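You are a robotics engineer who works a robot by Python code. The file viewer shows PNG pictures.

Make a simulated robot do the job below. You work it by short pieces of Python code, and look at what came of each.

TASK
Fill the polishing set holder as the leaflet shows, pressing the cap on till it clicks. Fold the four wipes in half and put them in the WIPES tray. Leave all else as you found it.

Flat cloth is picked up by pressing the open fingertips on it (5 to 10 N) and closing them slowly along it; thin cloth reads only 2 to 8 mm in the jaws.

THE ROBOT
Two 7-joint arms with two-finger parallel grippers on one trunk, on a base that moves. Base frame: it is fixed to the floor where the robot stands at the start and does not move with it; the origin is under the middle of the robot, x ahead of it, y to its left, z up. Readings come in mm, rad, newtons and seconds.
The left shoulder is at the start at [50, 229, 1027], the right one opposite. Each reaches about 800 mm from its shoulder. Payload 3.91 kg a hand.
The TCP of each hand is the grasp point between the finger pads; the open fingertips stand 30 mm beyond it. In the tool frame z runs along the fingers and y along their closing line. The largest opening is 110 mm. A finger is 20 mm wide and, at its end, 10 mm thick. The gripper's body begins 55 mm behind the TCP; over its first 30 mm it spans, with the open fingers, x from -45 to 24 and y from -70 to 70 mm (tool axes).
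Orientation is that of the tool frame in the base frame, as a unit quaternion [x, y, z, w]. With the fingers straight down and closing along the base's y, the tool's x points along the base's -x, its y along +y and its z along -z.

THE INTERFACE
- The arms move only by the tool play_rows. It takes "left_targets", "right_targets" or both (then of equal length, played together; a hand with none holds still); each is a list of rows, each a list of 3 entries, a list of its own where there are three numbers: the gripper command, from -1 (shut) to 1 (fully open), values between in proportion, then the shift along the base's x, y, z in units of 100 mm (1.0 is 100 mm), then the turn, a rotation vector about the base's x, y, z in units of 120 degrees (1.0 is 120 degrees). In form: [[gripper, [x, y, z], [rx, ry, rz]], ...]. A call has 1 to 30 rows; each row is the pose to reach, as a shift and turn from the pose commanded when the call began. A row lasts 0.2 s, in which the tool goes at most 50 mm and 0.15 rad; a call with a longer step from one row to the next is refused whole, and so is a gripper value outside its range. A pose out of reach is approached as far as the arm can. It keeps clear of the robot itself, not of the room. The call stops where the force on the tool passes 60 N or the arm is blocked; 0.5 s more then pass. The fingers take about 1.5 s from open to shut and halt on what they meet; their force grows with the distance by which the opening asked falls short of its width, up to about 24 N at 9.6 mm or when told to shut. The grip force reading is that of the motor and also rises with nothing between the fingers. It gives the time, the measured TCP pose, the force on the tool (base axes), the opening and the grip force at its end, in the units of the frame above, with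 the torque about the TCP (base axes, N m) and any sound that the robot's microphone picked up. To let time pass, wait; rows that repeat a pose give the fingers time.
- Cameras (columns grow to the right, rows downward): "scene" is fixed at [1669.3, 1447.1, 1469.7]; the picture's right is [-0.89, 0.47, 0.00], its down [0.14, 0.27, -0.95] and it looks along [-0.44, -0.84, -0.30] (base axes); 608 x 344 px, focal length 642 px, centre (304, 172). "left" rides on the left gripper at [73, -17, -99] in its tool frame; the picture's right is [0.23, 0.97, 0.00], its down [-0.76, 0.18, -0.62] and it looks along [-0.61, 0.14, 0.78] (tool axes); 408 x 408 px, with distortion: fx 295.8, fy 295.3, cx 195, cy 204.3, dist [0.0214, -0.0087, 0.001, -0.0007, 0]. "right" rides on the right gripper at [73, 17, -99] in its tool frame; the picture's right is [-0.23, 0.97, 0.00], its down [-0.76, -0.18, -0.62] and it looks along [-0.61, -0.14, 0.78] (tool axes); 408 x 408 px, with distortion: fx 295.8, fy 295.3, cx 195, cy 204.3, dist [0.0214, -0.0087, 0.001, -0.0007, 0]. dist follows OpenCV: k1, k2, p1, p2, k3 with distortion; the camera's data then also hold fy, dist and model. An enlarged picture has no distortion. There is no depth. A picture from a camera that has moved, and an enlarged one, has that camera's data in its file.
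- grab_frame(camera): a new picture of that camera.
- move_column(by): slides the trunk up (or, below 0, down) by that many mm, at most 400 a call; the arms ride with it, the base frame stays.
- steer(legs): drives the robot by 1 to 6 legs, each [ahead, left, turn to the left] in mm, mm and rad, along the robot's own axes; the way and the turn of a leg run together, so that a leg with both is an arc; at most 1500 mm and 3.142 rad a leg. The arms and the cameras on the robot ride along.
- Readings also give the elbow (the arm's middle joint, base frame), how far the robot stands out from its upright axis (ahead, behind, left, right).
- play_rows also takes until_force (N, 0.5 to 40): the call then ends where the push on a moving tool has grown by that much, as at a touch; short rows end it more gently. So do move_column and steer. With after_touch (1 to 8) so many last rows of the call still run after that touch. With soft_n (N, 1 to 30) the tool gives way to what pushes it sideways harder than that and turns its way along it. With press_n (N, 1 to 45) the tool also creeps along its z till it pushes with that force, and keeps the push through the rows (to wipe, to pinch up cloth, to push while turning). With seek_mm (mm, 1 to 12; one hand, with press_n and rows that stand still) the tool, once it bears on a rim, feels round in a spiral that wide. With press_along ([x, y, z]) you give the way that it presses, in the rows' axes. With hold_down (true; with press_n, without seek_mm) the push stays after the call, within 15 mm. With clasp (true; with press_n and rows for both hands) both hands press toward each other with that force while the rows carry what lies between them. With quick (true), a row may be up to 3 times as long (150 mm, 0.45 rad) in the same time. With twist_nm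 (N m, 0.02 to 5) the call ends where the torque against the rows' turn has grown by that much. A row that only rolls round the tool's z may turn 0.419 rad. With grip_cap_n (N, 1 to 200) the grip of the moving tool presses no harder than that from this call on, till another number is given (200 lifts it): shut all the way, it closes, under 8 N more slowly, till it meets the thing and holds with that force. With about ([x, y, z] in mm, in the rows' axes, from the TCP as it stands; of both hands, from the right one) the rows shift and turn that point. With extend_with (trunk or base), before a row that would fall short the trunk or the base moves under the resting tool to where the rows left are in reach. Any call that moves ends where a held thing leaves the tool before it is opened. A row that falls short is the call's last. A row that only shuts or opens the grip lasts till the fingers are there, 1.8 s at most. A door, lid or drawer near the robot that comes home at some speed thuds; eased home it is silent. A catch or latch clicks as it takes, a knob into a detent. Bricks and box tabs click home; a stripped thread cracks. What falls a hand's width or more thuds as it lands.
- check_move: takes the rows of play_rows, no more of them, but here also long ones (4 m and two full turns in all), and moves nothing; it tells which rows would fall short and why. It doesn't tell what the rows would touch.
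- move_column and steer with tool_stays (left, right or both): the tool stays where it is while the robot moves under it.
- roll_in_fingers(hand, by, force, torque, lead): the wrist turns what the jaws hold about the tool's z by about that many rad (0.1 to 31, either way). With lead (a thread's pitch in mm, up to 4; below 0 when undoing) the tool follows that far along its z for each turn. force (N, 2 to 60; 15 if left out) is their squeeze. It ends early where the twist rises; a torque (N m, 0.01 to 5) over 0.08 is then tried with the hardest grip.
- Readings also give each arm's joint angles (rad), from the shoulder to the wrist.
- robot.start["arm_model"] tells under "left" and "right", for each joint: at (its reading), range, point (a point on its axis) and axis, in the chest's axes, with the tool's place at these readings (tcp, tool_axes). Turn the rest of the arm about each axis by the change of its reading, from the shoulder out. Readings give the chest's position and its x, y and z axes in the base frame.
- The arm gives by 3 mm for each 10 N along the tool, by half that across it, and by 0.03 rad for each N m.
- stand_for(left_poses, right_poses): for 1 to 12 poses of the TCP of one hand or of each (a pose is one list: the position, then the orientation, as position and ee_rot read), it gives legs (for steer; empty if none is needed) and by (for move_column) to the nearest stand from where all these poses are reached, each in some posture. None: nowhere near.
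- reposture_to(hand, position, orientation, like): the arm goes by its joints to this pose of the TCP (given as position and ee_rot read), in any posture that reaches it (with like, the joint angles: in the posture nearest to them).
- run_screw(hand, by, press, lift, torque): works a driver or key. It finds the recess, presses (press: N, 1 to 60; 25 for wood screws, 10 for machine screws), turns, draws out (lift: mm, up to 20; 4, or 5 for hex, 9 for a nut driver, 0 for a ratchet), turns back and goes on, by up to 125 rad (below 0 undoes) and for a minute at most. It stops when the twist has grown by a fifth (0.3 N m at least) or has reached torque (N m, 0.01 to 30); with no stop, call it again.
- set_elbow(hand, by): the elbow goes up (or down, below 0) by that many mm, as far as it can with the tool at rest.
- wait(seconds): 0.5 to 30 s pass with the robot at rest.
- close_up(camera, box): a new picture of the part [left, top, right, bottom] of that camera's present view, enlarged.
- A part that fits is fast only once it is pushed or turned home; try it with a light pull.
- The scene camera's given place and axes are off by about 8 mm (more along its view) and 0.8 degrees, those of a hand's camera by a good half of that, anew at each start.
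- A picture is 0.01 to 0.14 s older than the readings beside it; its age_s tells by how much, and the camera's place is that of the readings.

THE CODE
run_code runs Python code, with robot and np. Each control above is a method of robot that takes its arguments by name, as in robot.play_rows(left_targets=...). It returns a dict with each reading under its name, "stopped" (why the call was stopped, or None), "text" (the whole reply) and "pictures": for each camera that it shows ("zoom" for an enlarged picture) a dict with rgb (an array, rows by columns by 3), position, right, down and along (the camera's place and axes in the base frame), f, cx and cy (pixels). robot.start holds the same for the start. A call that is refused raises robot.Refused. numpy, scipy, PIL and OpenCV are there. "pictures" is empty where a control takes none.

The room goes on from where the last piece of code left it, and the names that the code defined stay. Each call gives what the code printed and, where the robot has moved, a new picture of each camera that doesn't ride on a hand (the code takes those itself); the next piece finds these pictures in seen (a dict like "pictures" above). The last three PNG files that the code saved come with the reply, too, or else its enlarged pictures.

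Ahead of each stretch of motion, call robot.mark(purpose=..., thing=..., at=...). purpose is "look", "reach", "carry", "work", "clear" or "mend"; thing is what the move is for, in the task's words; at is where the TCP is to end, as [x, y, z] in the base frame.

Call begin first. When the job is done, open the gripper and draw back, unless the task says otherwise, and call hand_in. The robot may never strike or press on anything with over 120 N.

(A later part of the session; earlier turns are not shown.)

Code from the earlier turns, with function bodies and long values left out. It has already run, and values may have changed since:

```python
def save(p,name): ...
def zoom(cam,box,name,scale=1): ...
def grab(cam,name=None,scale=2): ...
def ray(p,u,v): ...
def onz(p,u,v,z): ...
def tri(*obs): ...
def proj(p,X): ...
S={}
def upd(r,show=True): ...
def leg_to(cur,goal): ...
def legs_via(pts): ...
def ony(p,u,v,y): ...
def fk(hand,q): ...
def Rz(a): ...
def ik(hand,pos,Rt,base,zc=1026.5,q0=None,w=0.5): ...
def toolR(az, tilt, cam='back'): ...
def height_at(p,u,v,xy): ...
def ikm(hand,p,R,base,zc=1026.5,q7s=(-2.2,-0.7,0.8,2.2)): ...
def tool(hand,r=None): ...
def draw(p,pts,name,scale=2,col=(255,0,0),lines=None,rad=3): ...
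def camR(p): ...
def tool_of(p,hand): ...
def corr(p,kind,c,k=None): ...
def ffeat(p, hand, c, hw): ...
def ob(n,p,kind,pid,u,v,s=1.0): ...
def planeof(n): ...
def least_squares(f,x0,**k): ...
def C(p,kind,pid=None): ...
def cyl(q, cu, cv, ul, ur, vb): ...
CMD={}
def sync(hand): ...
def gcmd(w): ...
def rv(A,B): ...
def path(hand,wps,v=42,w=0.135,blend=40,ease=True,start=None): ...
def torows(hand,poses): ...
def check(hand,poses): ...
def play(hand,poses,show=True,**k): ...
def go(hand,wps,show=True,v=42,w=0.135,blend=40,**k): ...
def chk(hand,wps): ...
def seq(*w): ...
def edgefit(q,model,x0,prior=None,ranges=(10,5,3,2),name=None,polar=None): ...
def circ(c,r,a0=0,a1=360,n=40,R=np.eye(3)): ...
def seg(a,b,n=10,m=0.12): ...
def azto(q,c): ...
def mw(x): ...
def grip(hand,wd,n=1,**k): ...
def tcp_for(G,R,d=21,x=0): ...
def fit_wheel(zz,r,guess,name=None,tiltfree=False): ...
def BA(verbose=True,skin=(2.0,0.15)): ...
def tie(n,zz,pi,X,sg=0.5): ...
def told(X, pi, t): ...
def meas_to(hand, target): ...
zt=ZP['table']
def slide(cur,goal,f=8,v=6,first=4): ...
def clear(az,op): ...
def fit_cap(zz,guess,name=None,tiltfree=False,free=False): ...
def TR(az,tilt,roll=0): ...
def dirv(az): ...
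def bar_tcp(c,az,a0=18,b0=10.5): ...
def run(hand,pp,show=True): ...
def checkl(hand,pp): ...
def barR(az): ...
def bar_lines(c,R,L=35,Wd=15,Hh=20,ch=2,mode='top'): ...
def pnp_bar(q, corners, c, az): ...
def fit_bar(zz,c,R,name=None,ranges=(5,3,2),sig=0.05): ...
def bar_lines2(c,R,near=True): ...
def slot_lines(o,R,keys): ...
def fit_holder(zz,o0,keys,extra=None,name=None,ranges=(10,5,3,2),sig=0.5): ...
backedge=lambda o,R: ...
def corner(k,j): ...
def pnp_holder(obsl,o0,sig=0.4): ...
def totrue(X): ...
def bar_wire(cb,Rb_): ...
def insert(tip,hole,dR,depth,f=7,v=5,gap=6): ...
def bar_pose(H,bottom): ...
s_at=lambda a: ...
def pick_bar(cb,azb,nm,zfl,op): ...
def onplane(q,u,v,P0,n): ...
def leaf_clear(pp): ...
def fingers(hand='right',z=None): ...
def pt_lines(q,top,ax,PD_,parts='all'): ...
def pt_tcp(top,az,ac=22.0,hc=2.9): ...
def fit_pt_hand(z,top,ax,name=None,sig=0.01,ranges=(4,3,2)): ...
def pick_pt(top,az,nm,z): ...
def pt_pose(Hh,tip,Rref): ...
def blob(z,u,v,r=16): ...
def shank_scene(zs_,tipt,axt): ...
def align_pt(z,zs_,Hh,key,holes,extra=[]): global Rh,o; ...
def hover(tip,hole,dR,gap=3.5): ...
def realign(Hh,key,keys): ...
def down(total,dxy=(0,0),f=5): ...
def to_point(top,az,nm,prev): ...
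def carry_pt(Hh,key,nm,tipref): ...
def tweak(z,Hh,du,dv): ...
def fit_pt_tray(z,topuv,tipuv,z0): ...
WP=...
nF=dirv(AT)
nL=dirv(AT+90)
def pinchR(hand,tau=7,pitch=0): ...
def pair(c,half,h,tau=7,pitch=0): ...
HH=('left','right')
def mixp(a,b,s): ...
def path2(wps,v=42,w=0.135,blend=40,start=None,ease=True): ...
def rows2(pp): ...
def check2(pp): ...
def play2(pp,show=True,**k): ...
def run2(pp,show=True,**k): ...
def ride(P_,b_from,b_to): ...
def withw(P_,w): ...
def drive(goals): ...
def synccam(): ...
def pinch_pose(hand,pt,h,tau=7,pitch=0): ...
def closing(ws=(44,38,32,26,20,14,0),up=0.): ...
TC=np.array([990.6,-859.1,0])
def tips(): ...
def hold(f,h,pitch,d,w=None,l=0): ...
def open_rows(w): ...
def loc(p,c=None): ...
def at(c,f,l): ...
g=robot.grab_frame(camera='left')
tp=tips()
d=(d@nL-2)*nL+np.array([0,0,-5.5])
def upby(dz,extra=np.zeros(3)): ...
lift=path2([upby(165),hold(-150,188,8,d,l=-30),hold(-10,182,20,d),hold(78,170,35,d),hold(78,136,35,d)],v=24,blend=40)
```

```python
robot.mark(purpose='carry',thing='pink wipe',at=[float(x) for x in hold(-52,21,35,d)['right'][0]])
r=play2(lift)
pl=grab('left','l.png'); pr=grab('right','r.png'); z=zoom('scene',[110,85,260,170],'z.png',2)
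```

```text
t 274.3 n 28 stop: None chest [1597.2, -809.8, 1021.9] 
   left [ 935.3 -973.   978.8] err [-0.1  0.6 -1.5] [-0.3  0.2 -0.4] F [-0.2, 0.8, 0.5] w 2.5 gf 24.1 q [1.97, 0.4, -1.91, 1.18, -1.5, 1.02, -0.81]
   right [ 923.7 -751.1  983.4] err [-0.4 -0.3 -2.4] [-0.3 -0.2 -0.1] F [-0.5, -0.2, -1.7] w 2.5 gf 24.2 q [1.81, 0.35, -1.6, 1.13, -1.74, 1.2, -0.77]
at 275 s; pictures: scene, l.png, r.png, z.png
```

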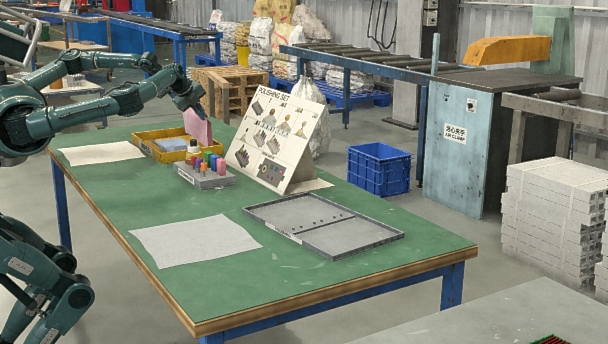

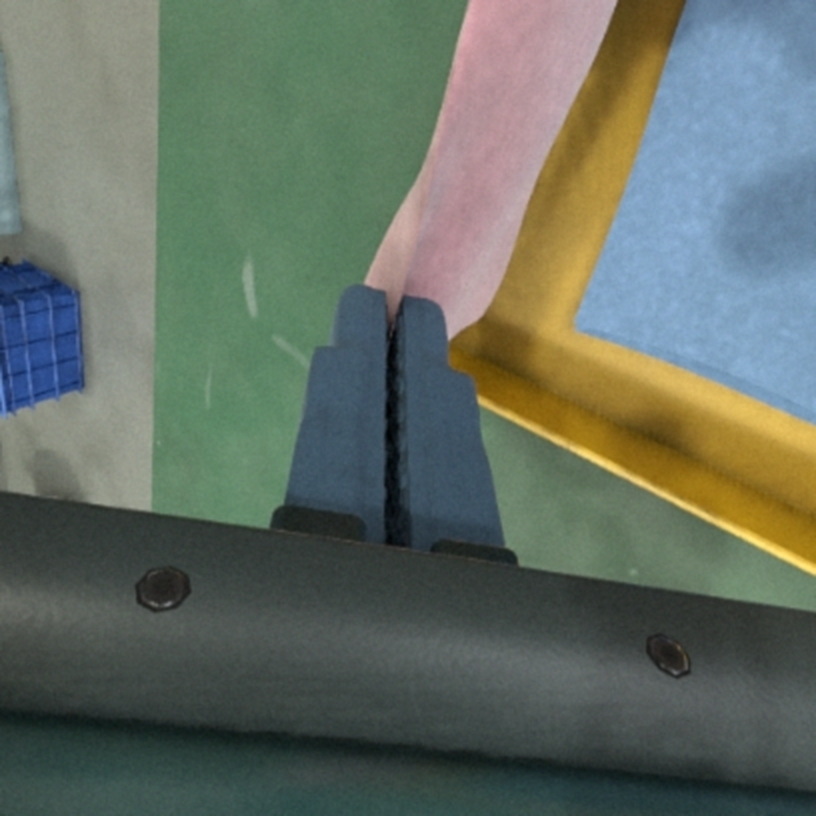

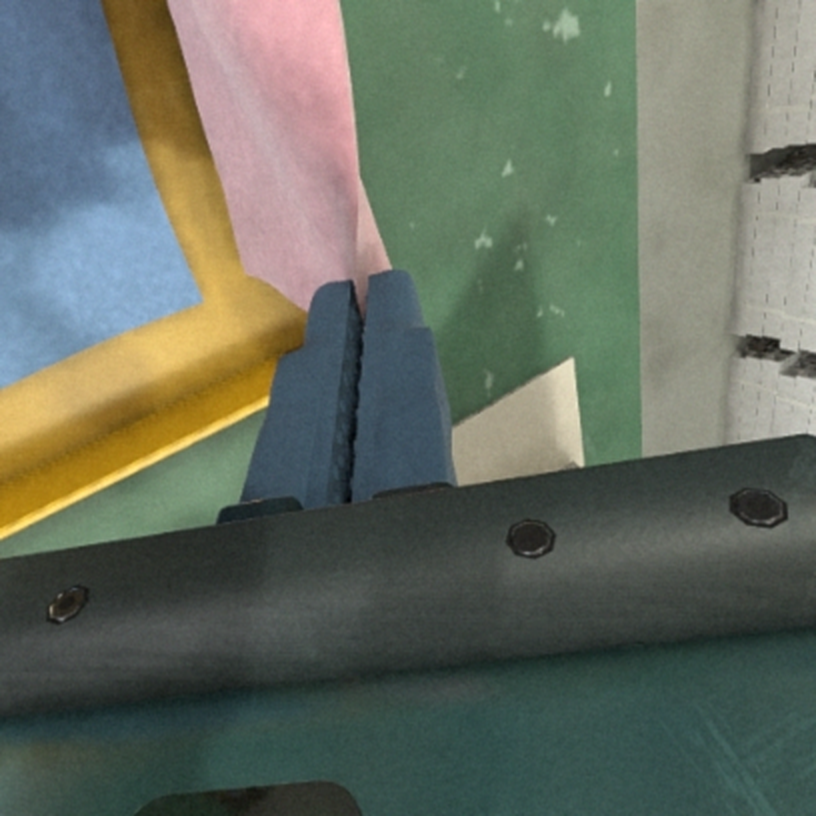

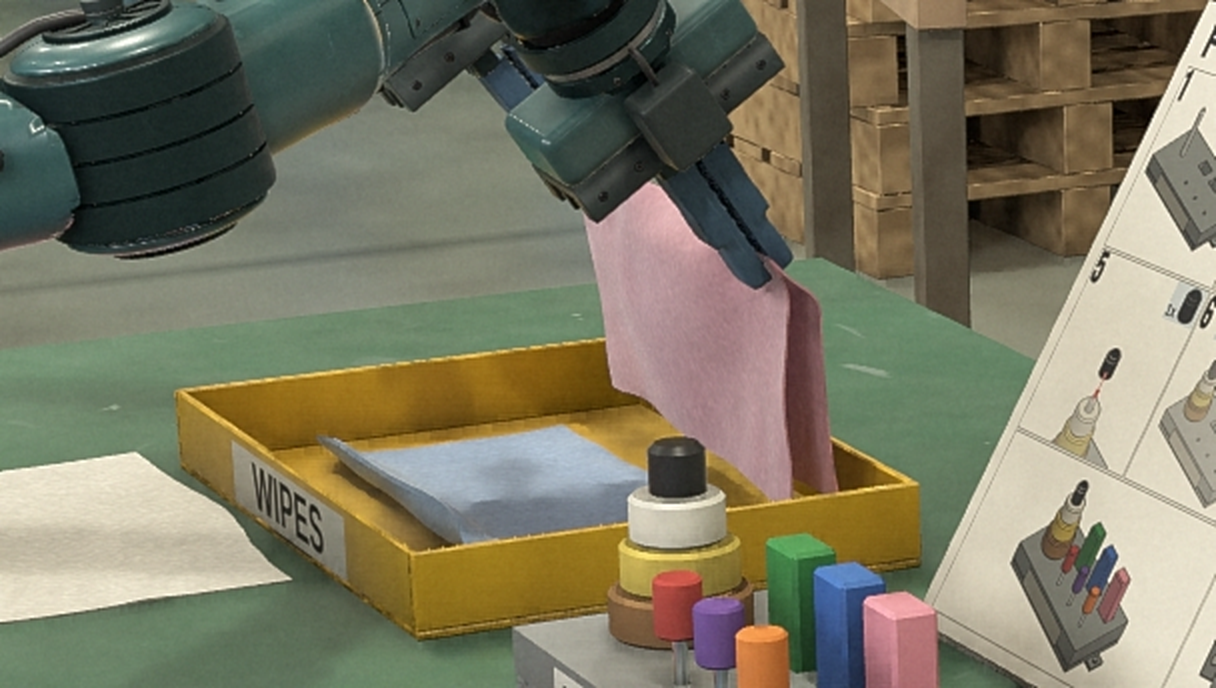

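```python
lay=path2([hold(52,108,35,d),hold(-52,21,35,d)],v=15,blend=15)
print(len(lay),check2(lay))
r=play2(lay)
pl=grab('left','l.png'); pr=grab('right','r.png'); z=zoom('scene',[125,115,226,172],'z.png',2)
```

```text
13 every row is in reach
t 279.0 n 13 stop: None chest [1596.9, -809.7, 1021.4] 
   left [1065.3 -967.   863.5] err [ 0.1 -0.  -1.8] [ 0.1 -0.2  0. ] F [-0.2, 0.5, 0.5] w 2.5 gf 24.1 q [2.0, 0.63, -2.12, 1.89, -1.94, 0.9, -0.17]
   right [1053.4 -744.1  868.8] err [-0.5  0.1 -2. ] [-0.1 -0.4 -0.2] F [-0.6, -0.7, -1.7] w 2.5 gf 24.0 q [1.71, 0.61, -1.74, 1.85, -2.04, 1.17, -0.23]
at 279 s; pictures: scene, l.png, r.png, z.png
```

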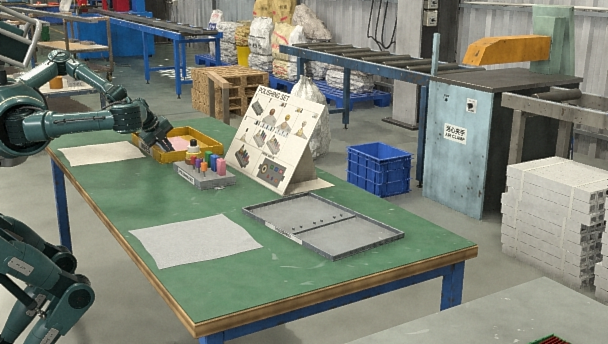

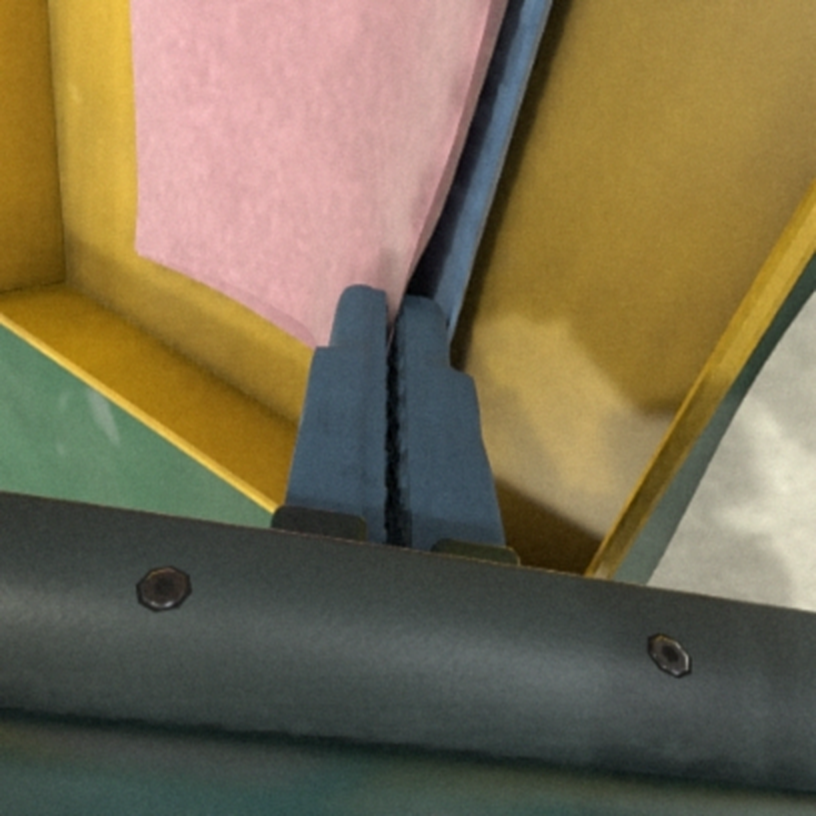

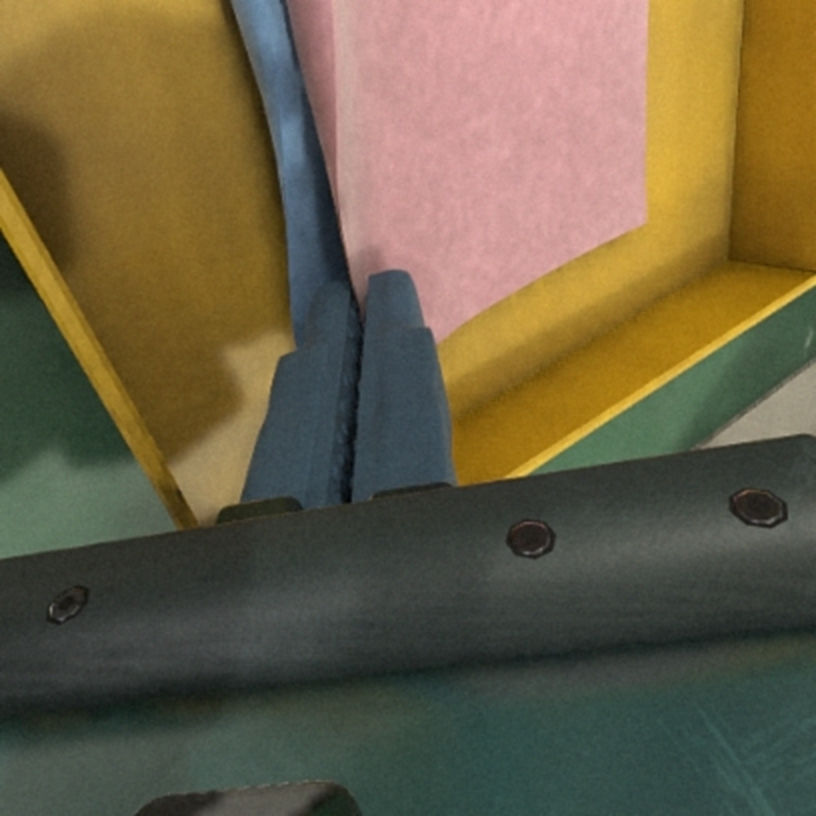

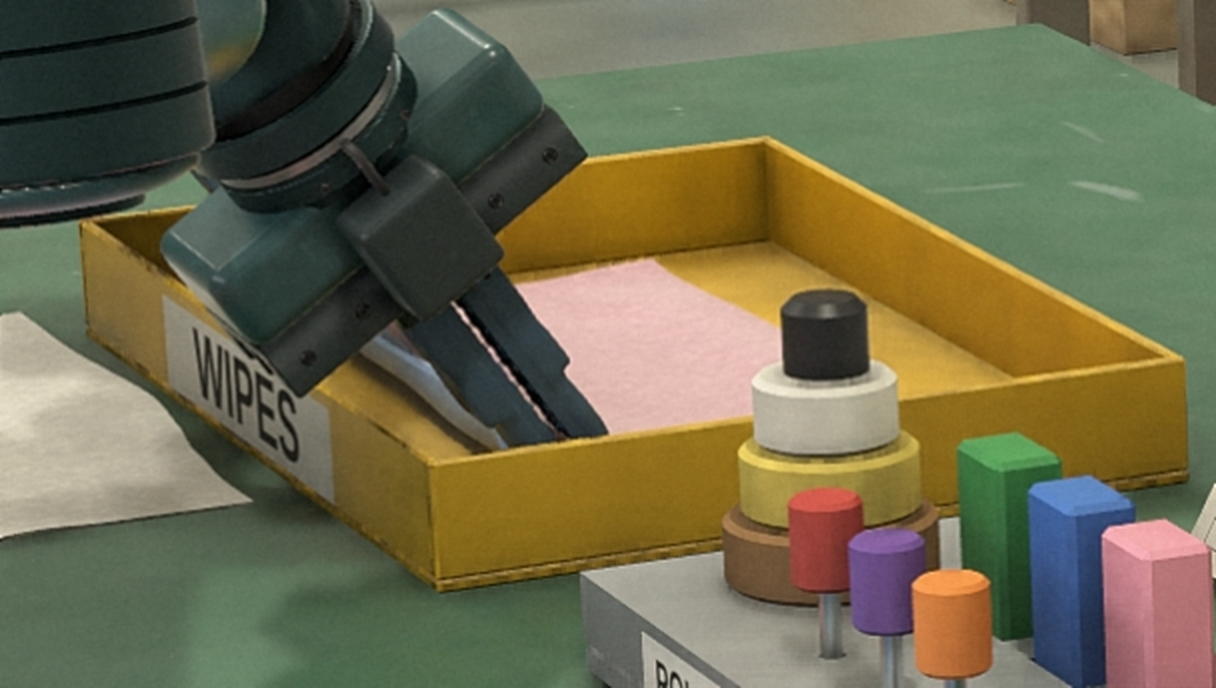

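```python
cW=np.mean(WP['white'],0); print(loc(cW))
robot.mark(purpose='clear',thing='pink wipe',at=[float(x) for x in hold(-100,95,28,d)['right'][0]])
r=play2(open_rows(16))
out=path2([hold(-76,40,35,d,18),hold(-112,112,24,d,34),withw(pair(cW,108,105),50)],v=26,blend=30)
print(len(out),check2(out))
for q in out: print(loc(0.5*sum(q[h][0]+30*q[h][1][:,2] for h in HH)),round(q['left'][2]))
```

```text
[-264.3   77.7    1. ]
t 279.5 n 1 stop: None chest [1596.9, -809.7, 1021.4] 
   left [1065.4 -967.1  863.5] err [ 0.2 -0.1 -1.8] [ 0.3  0.2 -0. ] F [-0.3, 0.6, 0.7] w 15.5 gf 0.1 q [2.0, 0.63, -2.12, 1.9, -1.95, 0.89, -0.16]
   right [1053.4 -744.   868.8] err [-0.5  0.2 -2. ] [-0.1 -0.4 -0.2] F [-0.4, -0.5, -1.7] w 15.5 gf 0.1 q [1.71, 0.61, -1.74, 1.85, -2.04, 1.17, -0.23]
12 every row is in reach
[-62.3  -0.   27.9] 17
[-78.2  -0.   45.8] 20
[-89.9  -0.   66.6] 24
[-100.7    0.1   87.9] 29
[-117.5    4.3  104.6] 34
[-140.    14.3  109.3] 37
[-162.8   26.   108.3] 39
[-185.6   37.6  107.3] 42
[-208.4   49.2  106.5] 44
[-231.2   60.8  105.8] 47
[-254.    72.4  105.2] 49
[-264.3   77.7  105. ] 50
at 280 s; pictures: scene
```

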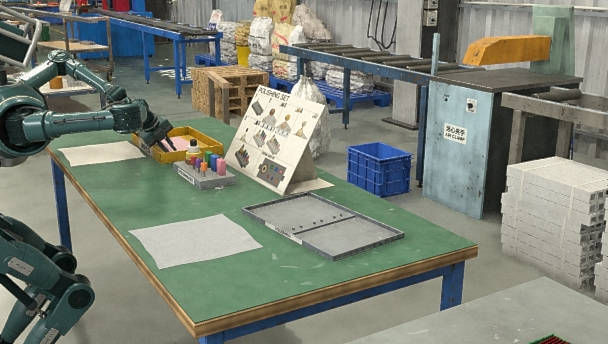

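```python
r=play2(out[:5],show=False)
robot.mark(purpose='reach',thing='white wipe',at=[float(x) for x in pair(cW,108,0)['right'][0]])
r=play2(out[5:])
pl=grab('left','l.png'); pr=grab('right','r.png'); z=zoom('scene',[135,122,205,162],'z.png',2)
```

```text
t 282.8 n 7 stop: None chest [1597.2, -809.9, 1020.6] 
   left [ 1264.1 -1034.5   957.1] err [-0.1  0.3 -1.6] [ 0.3  0.5 -0.4] F [-0.3, -0.1, -0.1] w 49.2 gf 0.0 q [2.31, 1.03, -1.96, 2.18, -1.07, 1.47, -0.51]
   right [1253.1 -812.3  956.4] err [ 0.2 -0.5 -2.3] [-0.  -0.2 -0.3] F [0.0, -0.4, -0.7] w 50.0 gf 0.1 q [1.9, 0.42, -1.49, 1.97, -1.21, 1.52, 0.01]
at 283 s; pictures: scene, l.png, r.png, z.png
```

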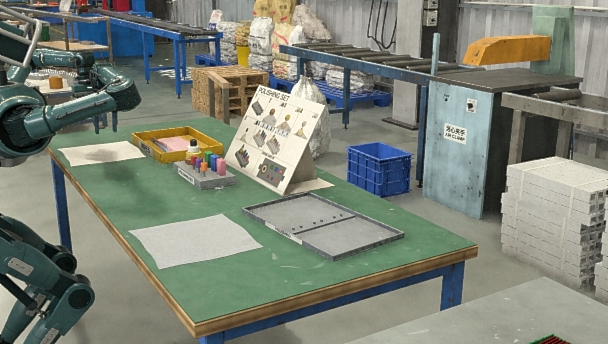

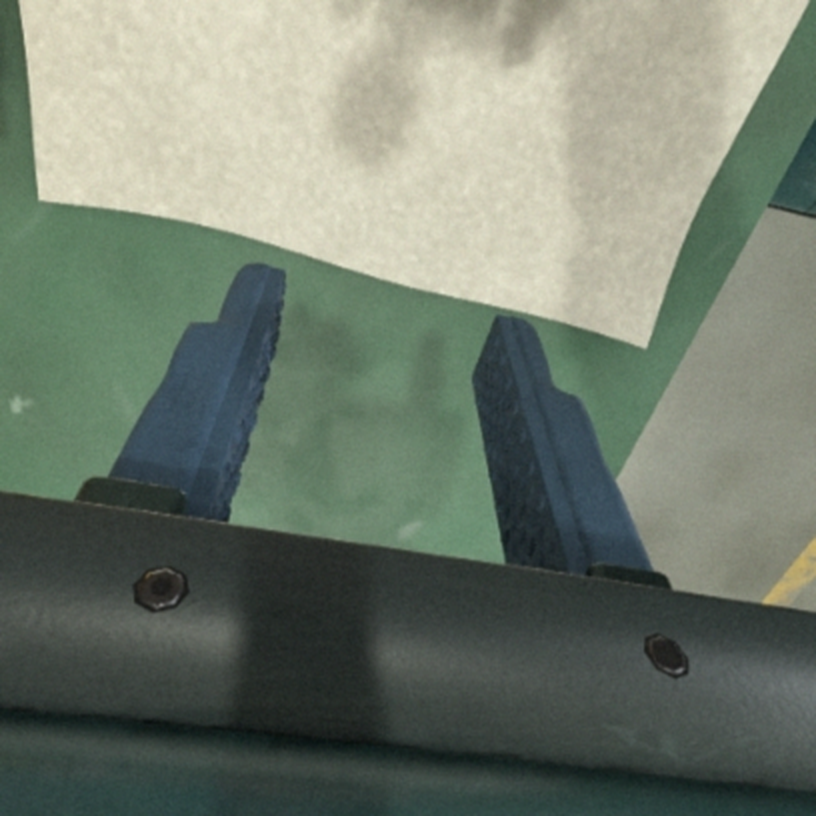

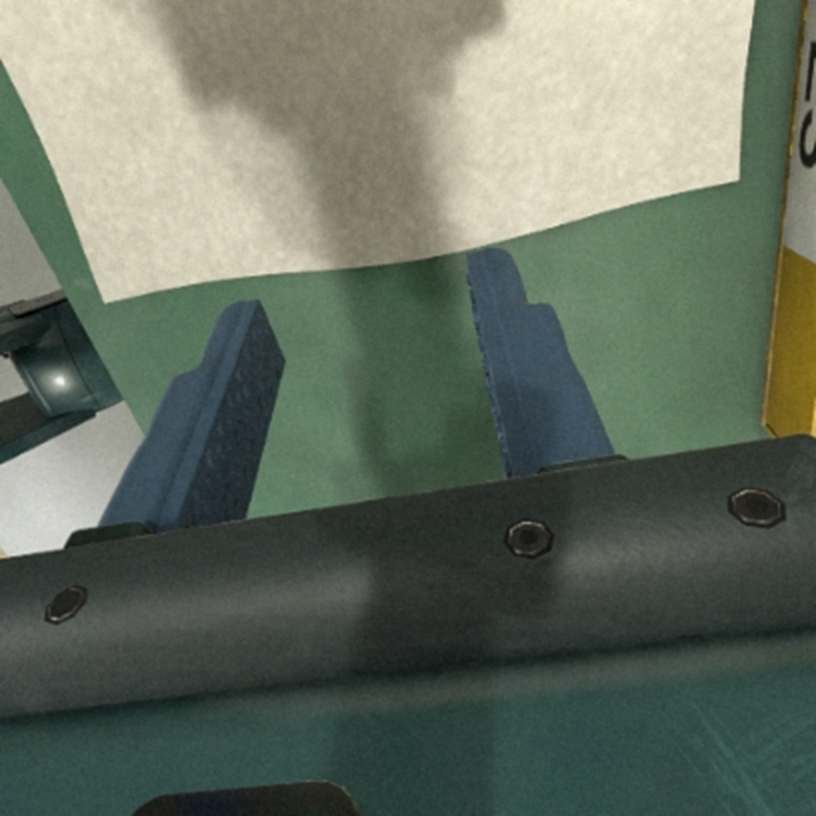

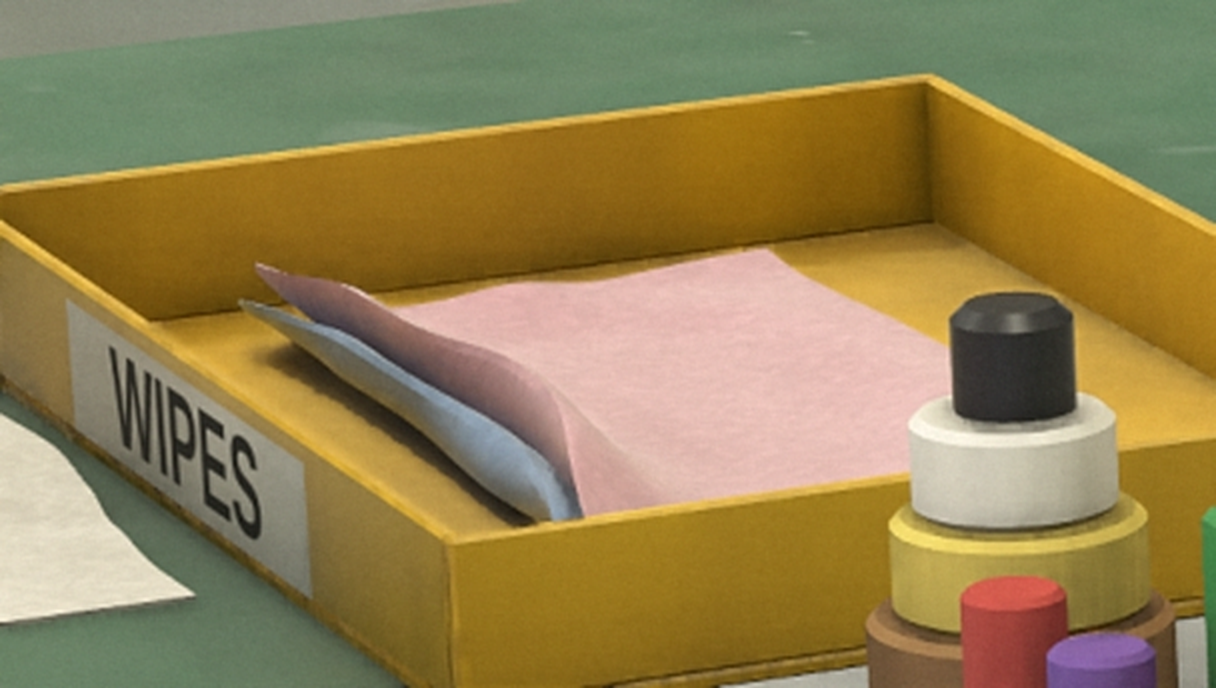

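```python
cl=C(pl,'left'); cr=C(pr,'right')
Lp={'far':(39,200),'near':(647,349),'e1':(200,225),'e2':(300,254),'e3':(360,273),'e4':(450,296),'farE':(20,5),'nearE':(806,4)}
Rp={'near':(106,303),'far':(739,180),'e1':(250,276),'e2':(380,264),'e3':(440,256),'e4':(560,223),'nearE':(3,65),'farE':(754,5)}
print(' L',{k:loc(onz(cl,u/2,v/2,zt-3.5),cW)[:2].tolist() for k,(u,v) in Lp.items()})
print(' R',{k:loc(onz(cr,u/2,v/2,zt+0.5),cW)[:2].tolist() for k,(u,v) in Rp.items()})
cz=C(z,'scene')
for nm,(u,v),l in (('pink left corner',(258,264),127),('blue left corner',(241,301),126),('pink mid',(430,322),10),('pink r',(545,372),-60)):
    o,dd=ray(cz,u/2,v/2); s=(l-(o-TC)@nL)/(dd@nL); print(nm,loc(o+s*dd))
```

```text
L {'far': [131.4, 129.3], 'near': [-128.3, 137.6], 'e1': [70.9, 125.4], 'e2': [30.7, 128.3], 'e3': [5.2, 130.8], 'e4': [-34.3, 132.4], 'farE': [132.4, 65.9], 'nearE': [-123.4, 7.1]}
 R {'near': [-129.7, -118.5], 'far': [131.1, -125.4], 'e1': [-63.6, -120.5], 'e2': [-8.6, -127.3], 'e3': [16.3, -129.4], 'e4': [64.9, -126.7], 'nearE': [-122.4, -28.2], 'farE': [131.8, -69.7]}
pink left corner [-62.1 127.   24.1]
blue left corner [-66.9 126.   16.2]
pink mid [-60.7  10.   36.7]
pink r [-58.9 -60.   41.2]
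at 283 s; pictures: none, as the robot has not moved
```

```python
pL=at(cW,1.7,109.5); pR=at(cW,0.8,-106.5)
G={'left':pinch_pose('left',pL,0.0),'right':pinch_pose('right',pR,5.0)}
pp=path2([G],v=26)
print(check2(pp))
r=play2(pp)
if not r['stopped']:
    robot.mark(purpose='work',thing='white wipe',at=[float(x) for x in pinch_pose('right',pR,0)[0]])
    r=play2(open_rows(50)*2,press_n=8,press_along=[0,0,-1])
    print({h:tips()[h] for h in HH})
```

```text
every row is in reach
t 284.4 n 6 stop: None chest [1597.1, -810.2, 1022.1] 
   left [ 1263.2 -1036.2   851.9] err [ 0.7  0.2 -1.8] [ 0.4  0.4 -0.2] F [-0.2, 0.1, 0.2] w 49.2 gf 0.0 q [2.13, 1.04, -2.13, 2.27, -1.35, 1.23, -0.47]
   right [1252.4 -814.2  856.4] err [ 0.3 -0.9 -2.3] [-0.  -0.2 -0.3] F [-0.1, -0.6, -0.6] w 50.0 gf 0.0 q [1.72, 0.42, -1.65, 2.05, -1.46, 1.37, 0.05]
t 285.1 n 2 stop: None chest [1597.9, -809.5, 1022.6] 
   left [ 1262.7 -1035.6   850. ] err [ 0.2  0.8 -3.7] [ 0.4  0.4 -0.4] F [0.2, 0.7, 10.4] w 49.2 gf 0.1 q [2.12, 1.04, -2.13, 2.26, -1.36, 1.23, -0.47]
   right [1252.4 -813.8  855.1] err [ 0.3 -0.5 -3.6] [-0.2  0.2 -0.4] F [0.7, -0.2, 10.3] w 50.0 gf 0.0 q [1.72, 0.42, -1.65, 2.05, -1.47, 1.37, 0.05]
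{'left': array([ 1262.3, -1031.8,   820.2]), 'right': array([1252.4, -817.6,  825.3])}
at 285 s; pictures: scene
```

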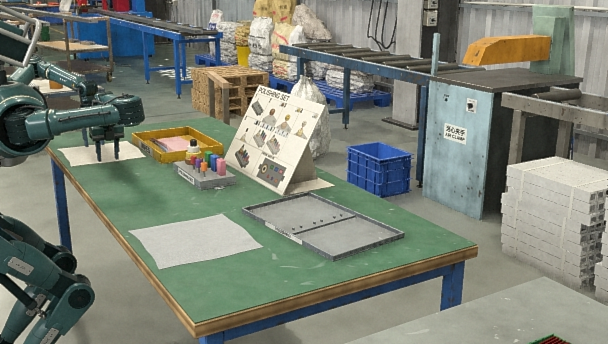

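```python
r=play2(closing((43,36,29,22,14,0),up=0.8))
pl=grab('left','l.png'); pr=grab('right','r.png'); z=zoom('scene',[50,115,170,183],'z.png',2)
```

```text
t 292.7 n 6 stop: None chest [1597.8, -809.6, 1022.2] 
   left [ 1263.4 -1035.8   849.9] err [ 0.7 -0.2 -0.9] [-0.2 -0.3  0.1] F [0.8, 1.4, 7.3] w 6.0 gf 3.2 q [2.12, 1.04, -2.13, 2.26, -1.35, 1.23, -0.47]
   right [1251.5 -814.   855.2] err [-0.9 -0.2 -0.7] [ 0.1 -0.2  0.5] F [-0.8, -1.8, 9.3] w 7.0 gf 2.9 q [1.72, 0.42, -1.65, 2.04, -1.46, 1.37, 0.04]
at 293 s; pictures: scene, l.png, r.png, z.png
```

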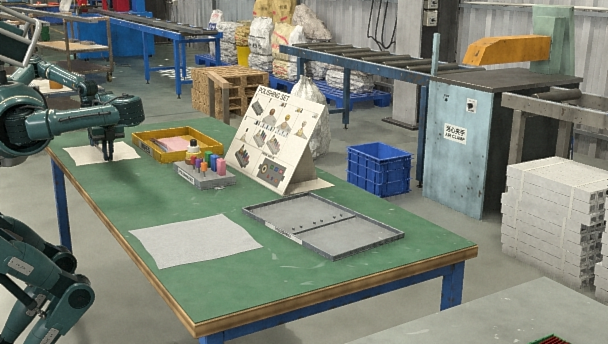

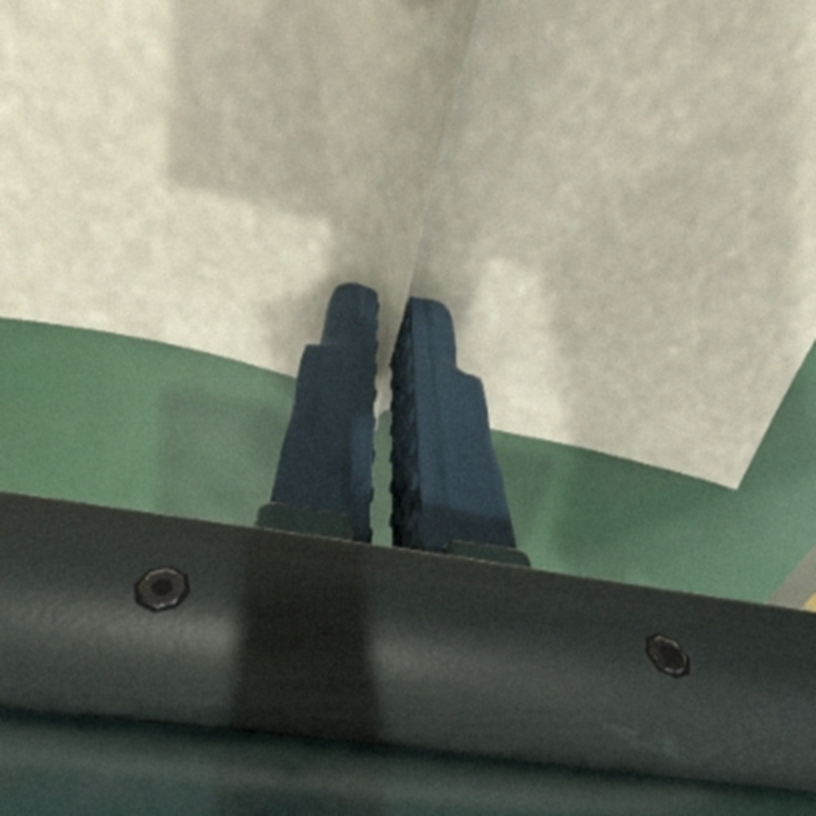

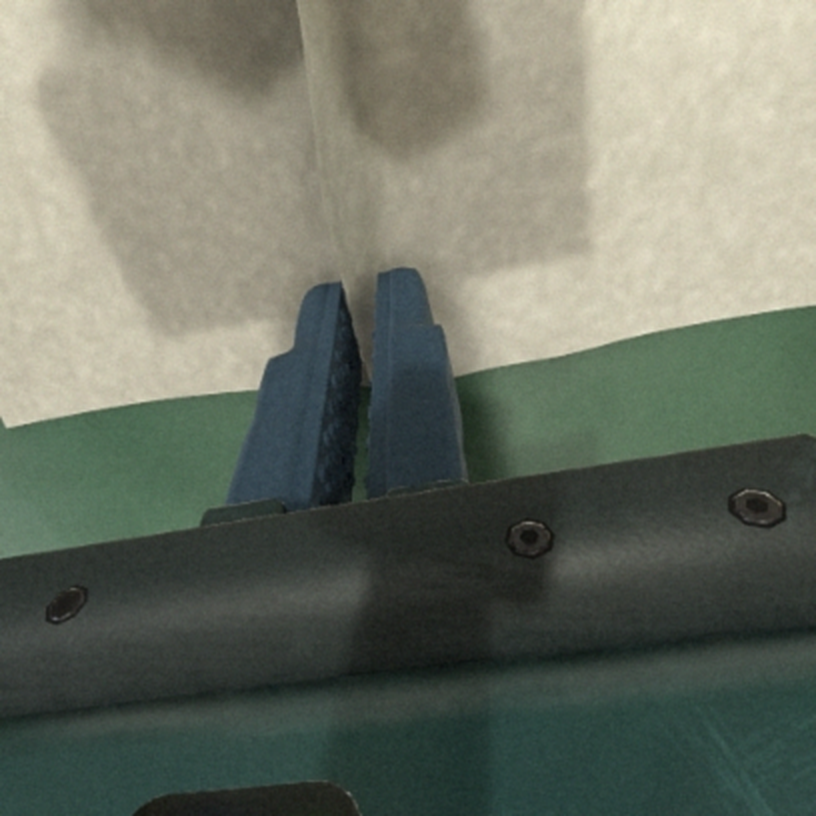

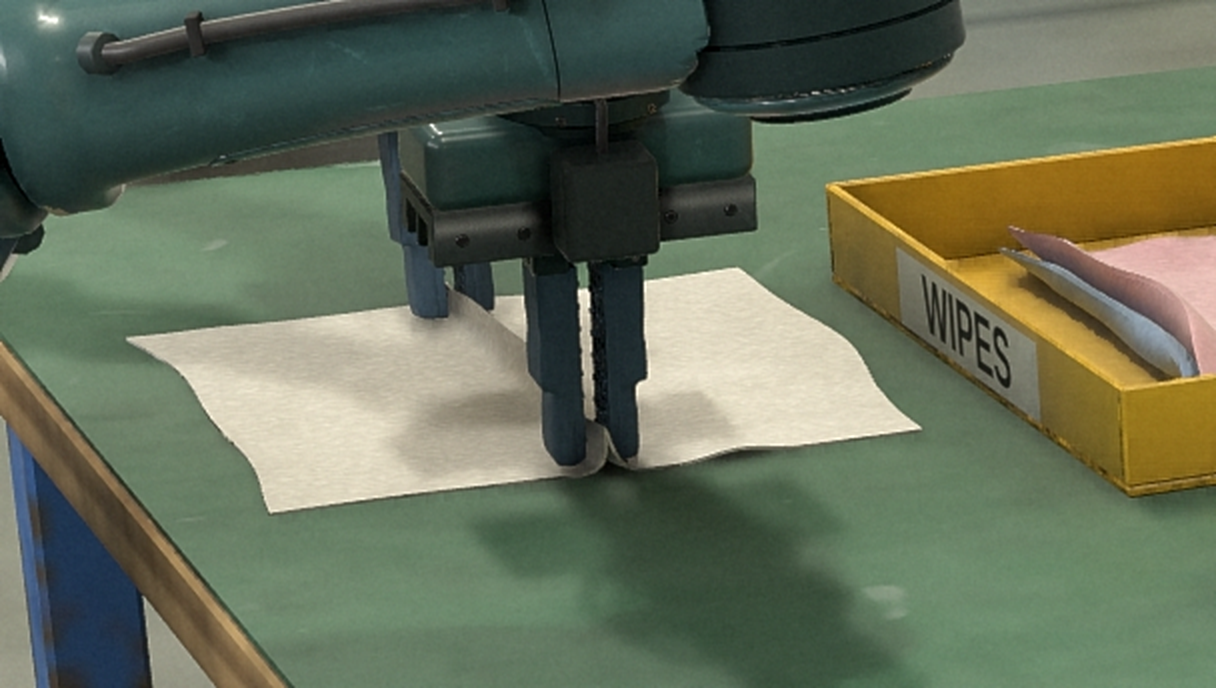

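```python
tp=tips(); d=tp['left']-tp['right']; print(d, d@nL, d@nF); d=(d@nL-2)*nL+np.array([0,0,-5.2])
print(loc(0.5*(tp['left']+tp['right'])))
first=[{h:[CMD[h][0]+[0,0,dz],CMD[h][1],0.] for h in HH} for dz in (1.5,5)]
lift=first+path2([upby(175),hold(-150,190,8,d,l=25),hold(-10,184,20,d),hold(74,172,35,d),hold(74,142,35,d)],v=25,blend=40,start=first[-1])
print(len(lift),check2(lift))
lay=path2([hold(48,113,38,d),hold(-58,40,52,d)],v=15,blend=15,start=lift[-1])
print(len(lay),check2(lift[1::2]+lay[::2]+lay[-1:]))
for q in lift[::2]: print(loc(0.5*sum(q[h][0]+30*q[h][1][:,2] for h in HH)))
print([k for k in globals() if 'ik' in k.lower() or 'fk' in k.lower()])
print({k:S[k] for k in S if 'elbow' in k})
```

```text
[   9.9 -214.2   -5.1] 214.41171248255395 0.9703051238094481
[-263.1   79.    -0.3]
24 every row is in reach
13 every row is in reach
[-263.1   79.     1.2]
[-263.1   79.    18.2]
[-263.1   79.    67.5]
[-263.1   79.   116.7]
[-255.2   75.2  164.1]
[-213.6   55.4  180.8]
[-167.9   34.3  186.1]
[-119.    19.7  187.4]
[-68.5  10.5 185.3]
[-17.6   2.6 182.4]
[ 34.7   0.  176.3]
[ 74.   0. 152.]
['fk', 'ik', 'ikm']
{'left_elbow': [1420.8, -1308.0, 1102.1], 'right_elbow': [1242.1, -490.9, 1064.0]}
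at 293 s; pictures: scene
```

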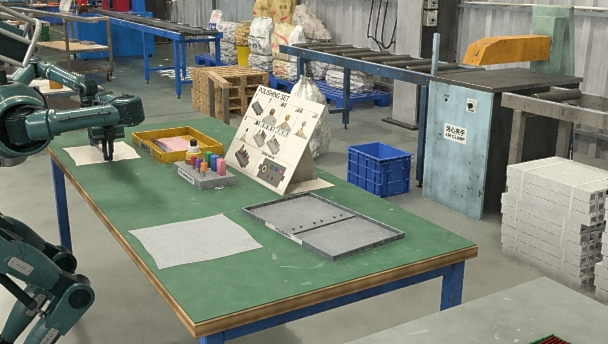

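```python
robot.mark(purpose='carry',thing='white wipe',at=[float(x) for x in hold(-58,40,52,d)['right'][0]])
r=play2(lift)
print({k:S[k] for k in S if 'elbow' in k})
pl=grab('left','l.png'); pr=grab('right','r.png'); z=zoom('scene',[110,85,260,170],'z.png',2)
```

```text
t 297.9 n 24 stop: None chest [1597.1, -809.8, 1020.3] 
   left [ 939.2 -971.7  982.5] err [-0.1  0.  -4.1] [-0.2 -0.3  0.1] F [-0.4, 0.4, 0.5] w 2.5 gf 23.6 q [2.02, 0.39, -1.98, 1.19, -1.44, 1.0, -0.8]
   right [ 927.5 -751.8  986.8] err [-0.7  0.5 -5. ] [ 0.5 -0.3  0.1] F [-0.4, -0.3, -1.4] w 2.5 gf 22.4 q [1.81, 0.35, -1.58, 1.14, -1.75, 1.23, -0.77]
{'left_elbow': [1296.9, -1155.8, 1141.0], 'right_elbow': [1241.0, -513.0, 1091.0]}
at 299 s; pictures: scene, l.png, r.png, z.png
```

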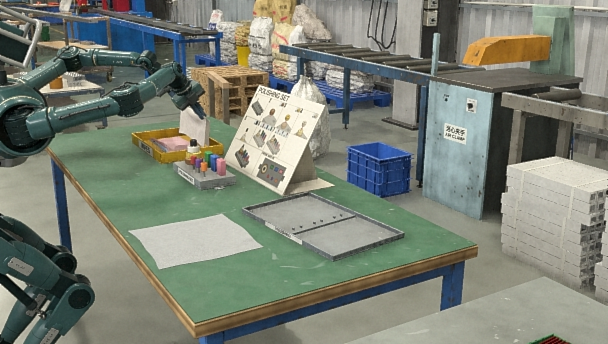

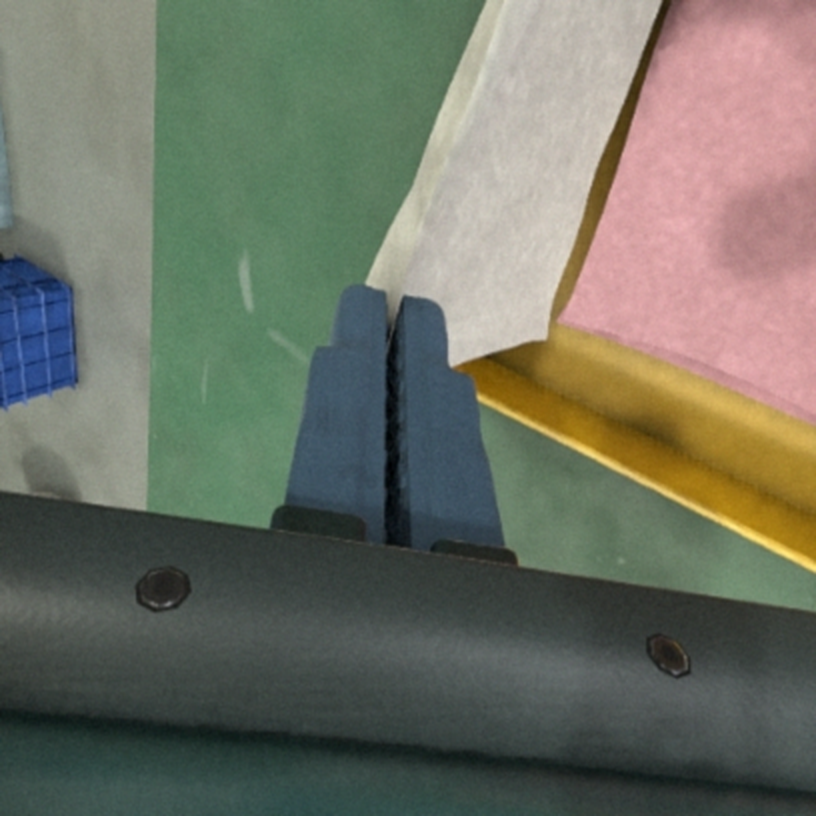

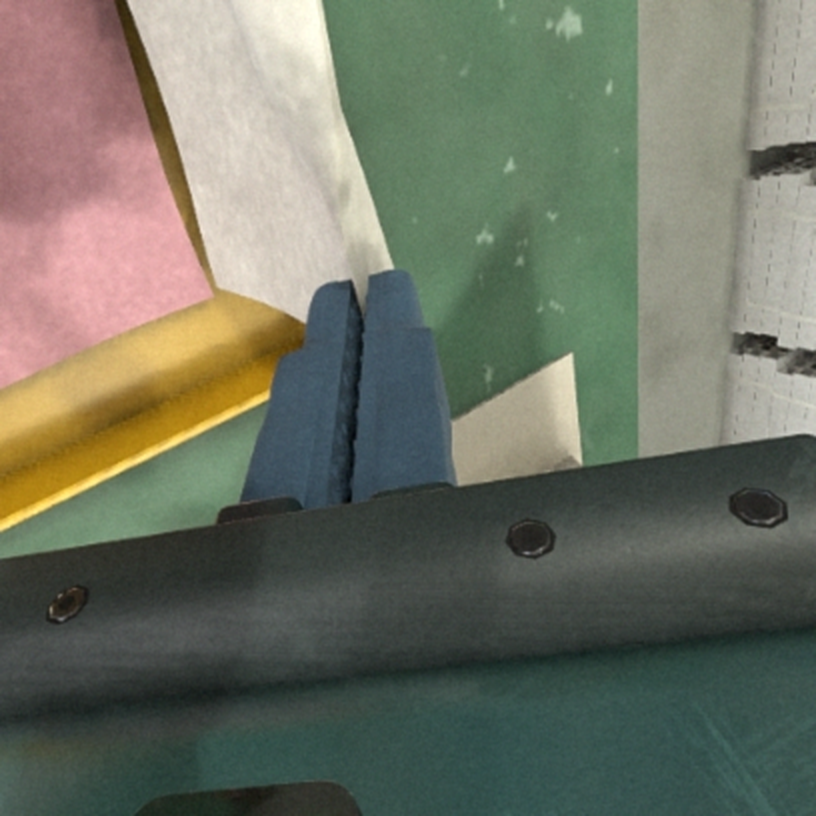

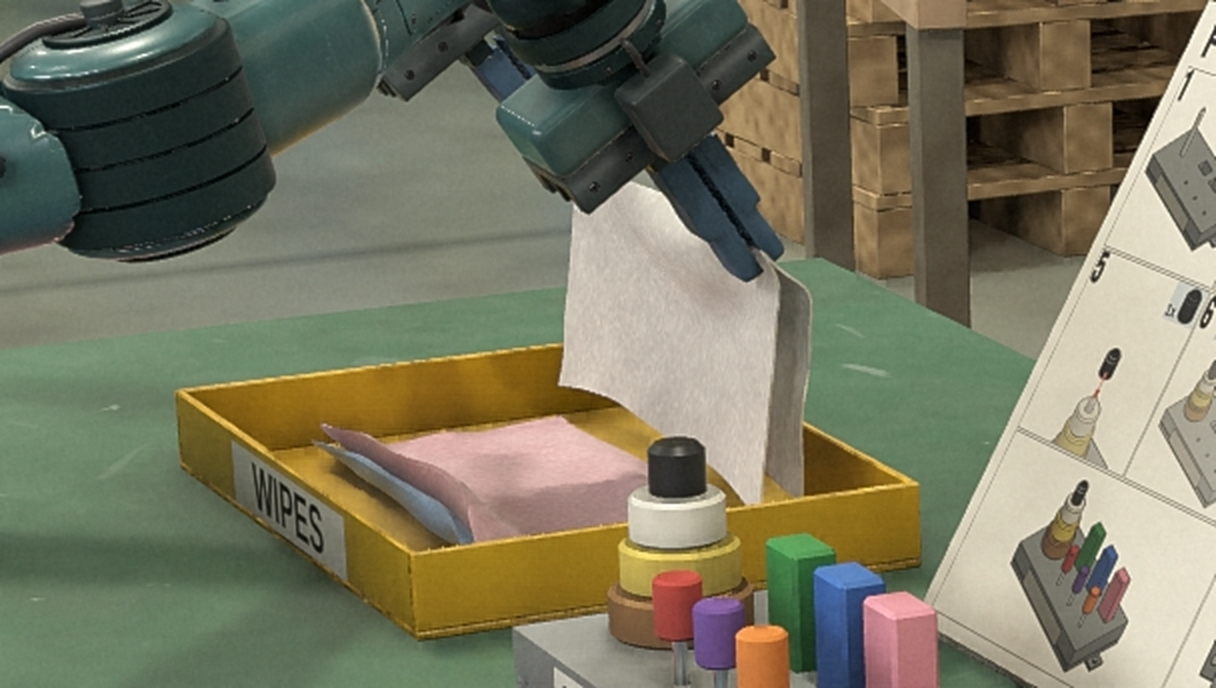

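```python
lay=path2([hold(48,116,38,d),hold(-58,44,52,d)],v=15,blend=15)
print(len(lay),check2(lay))
r=play2(lay)
print({k:S[k] for k in S if 'elbow' in k})
pl=grab('left','l.png'); pr=grab('right','r.png'); z=zoom('scene',[115,105,226,168],'z.png',2)
```

```text
13 every row is in reach
t 302.1 n 13 stop: None chest [1597.0, -809.8, 1020.3] 
   left [1077.4 -964.6  878.4] err [-0.1  0.1 -4.1] [-0.  -0.2  0.5] F [-0.3, 0.9, 0.7] w 2.5 gf 24.0 q [2.03, 0.65, -2.19, 2.1, -2.46, 0.97, 0.24]
   right [1065.8 -744.9  882.1] err [-0.6  0.4 -5.6] [ 0.3 -0.4 -0.1] F [-1.0, -0.7, -2.1] w 2.5 gf 21.4 q [1.68, 0.66, -1.76, 2.06, -2.47, 1.22, 0.0]
{'left_elbow': [1334.0, -1229.0, 1123.0], 'right_elbow': [1270.0, -423.0, 1044.0]}
at 302 s; pictures: scene, l.png, r.png, z.png
```

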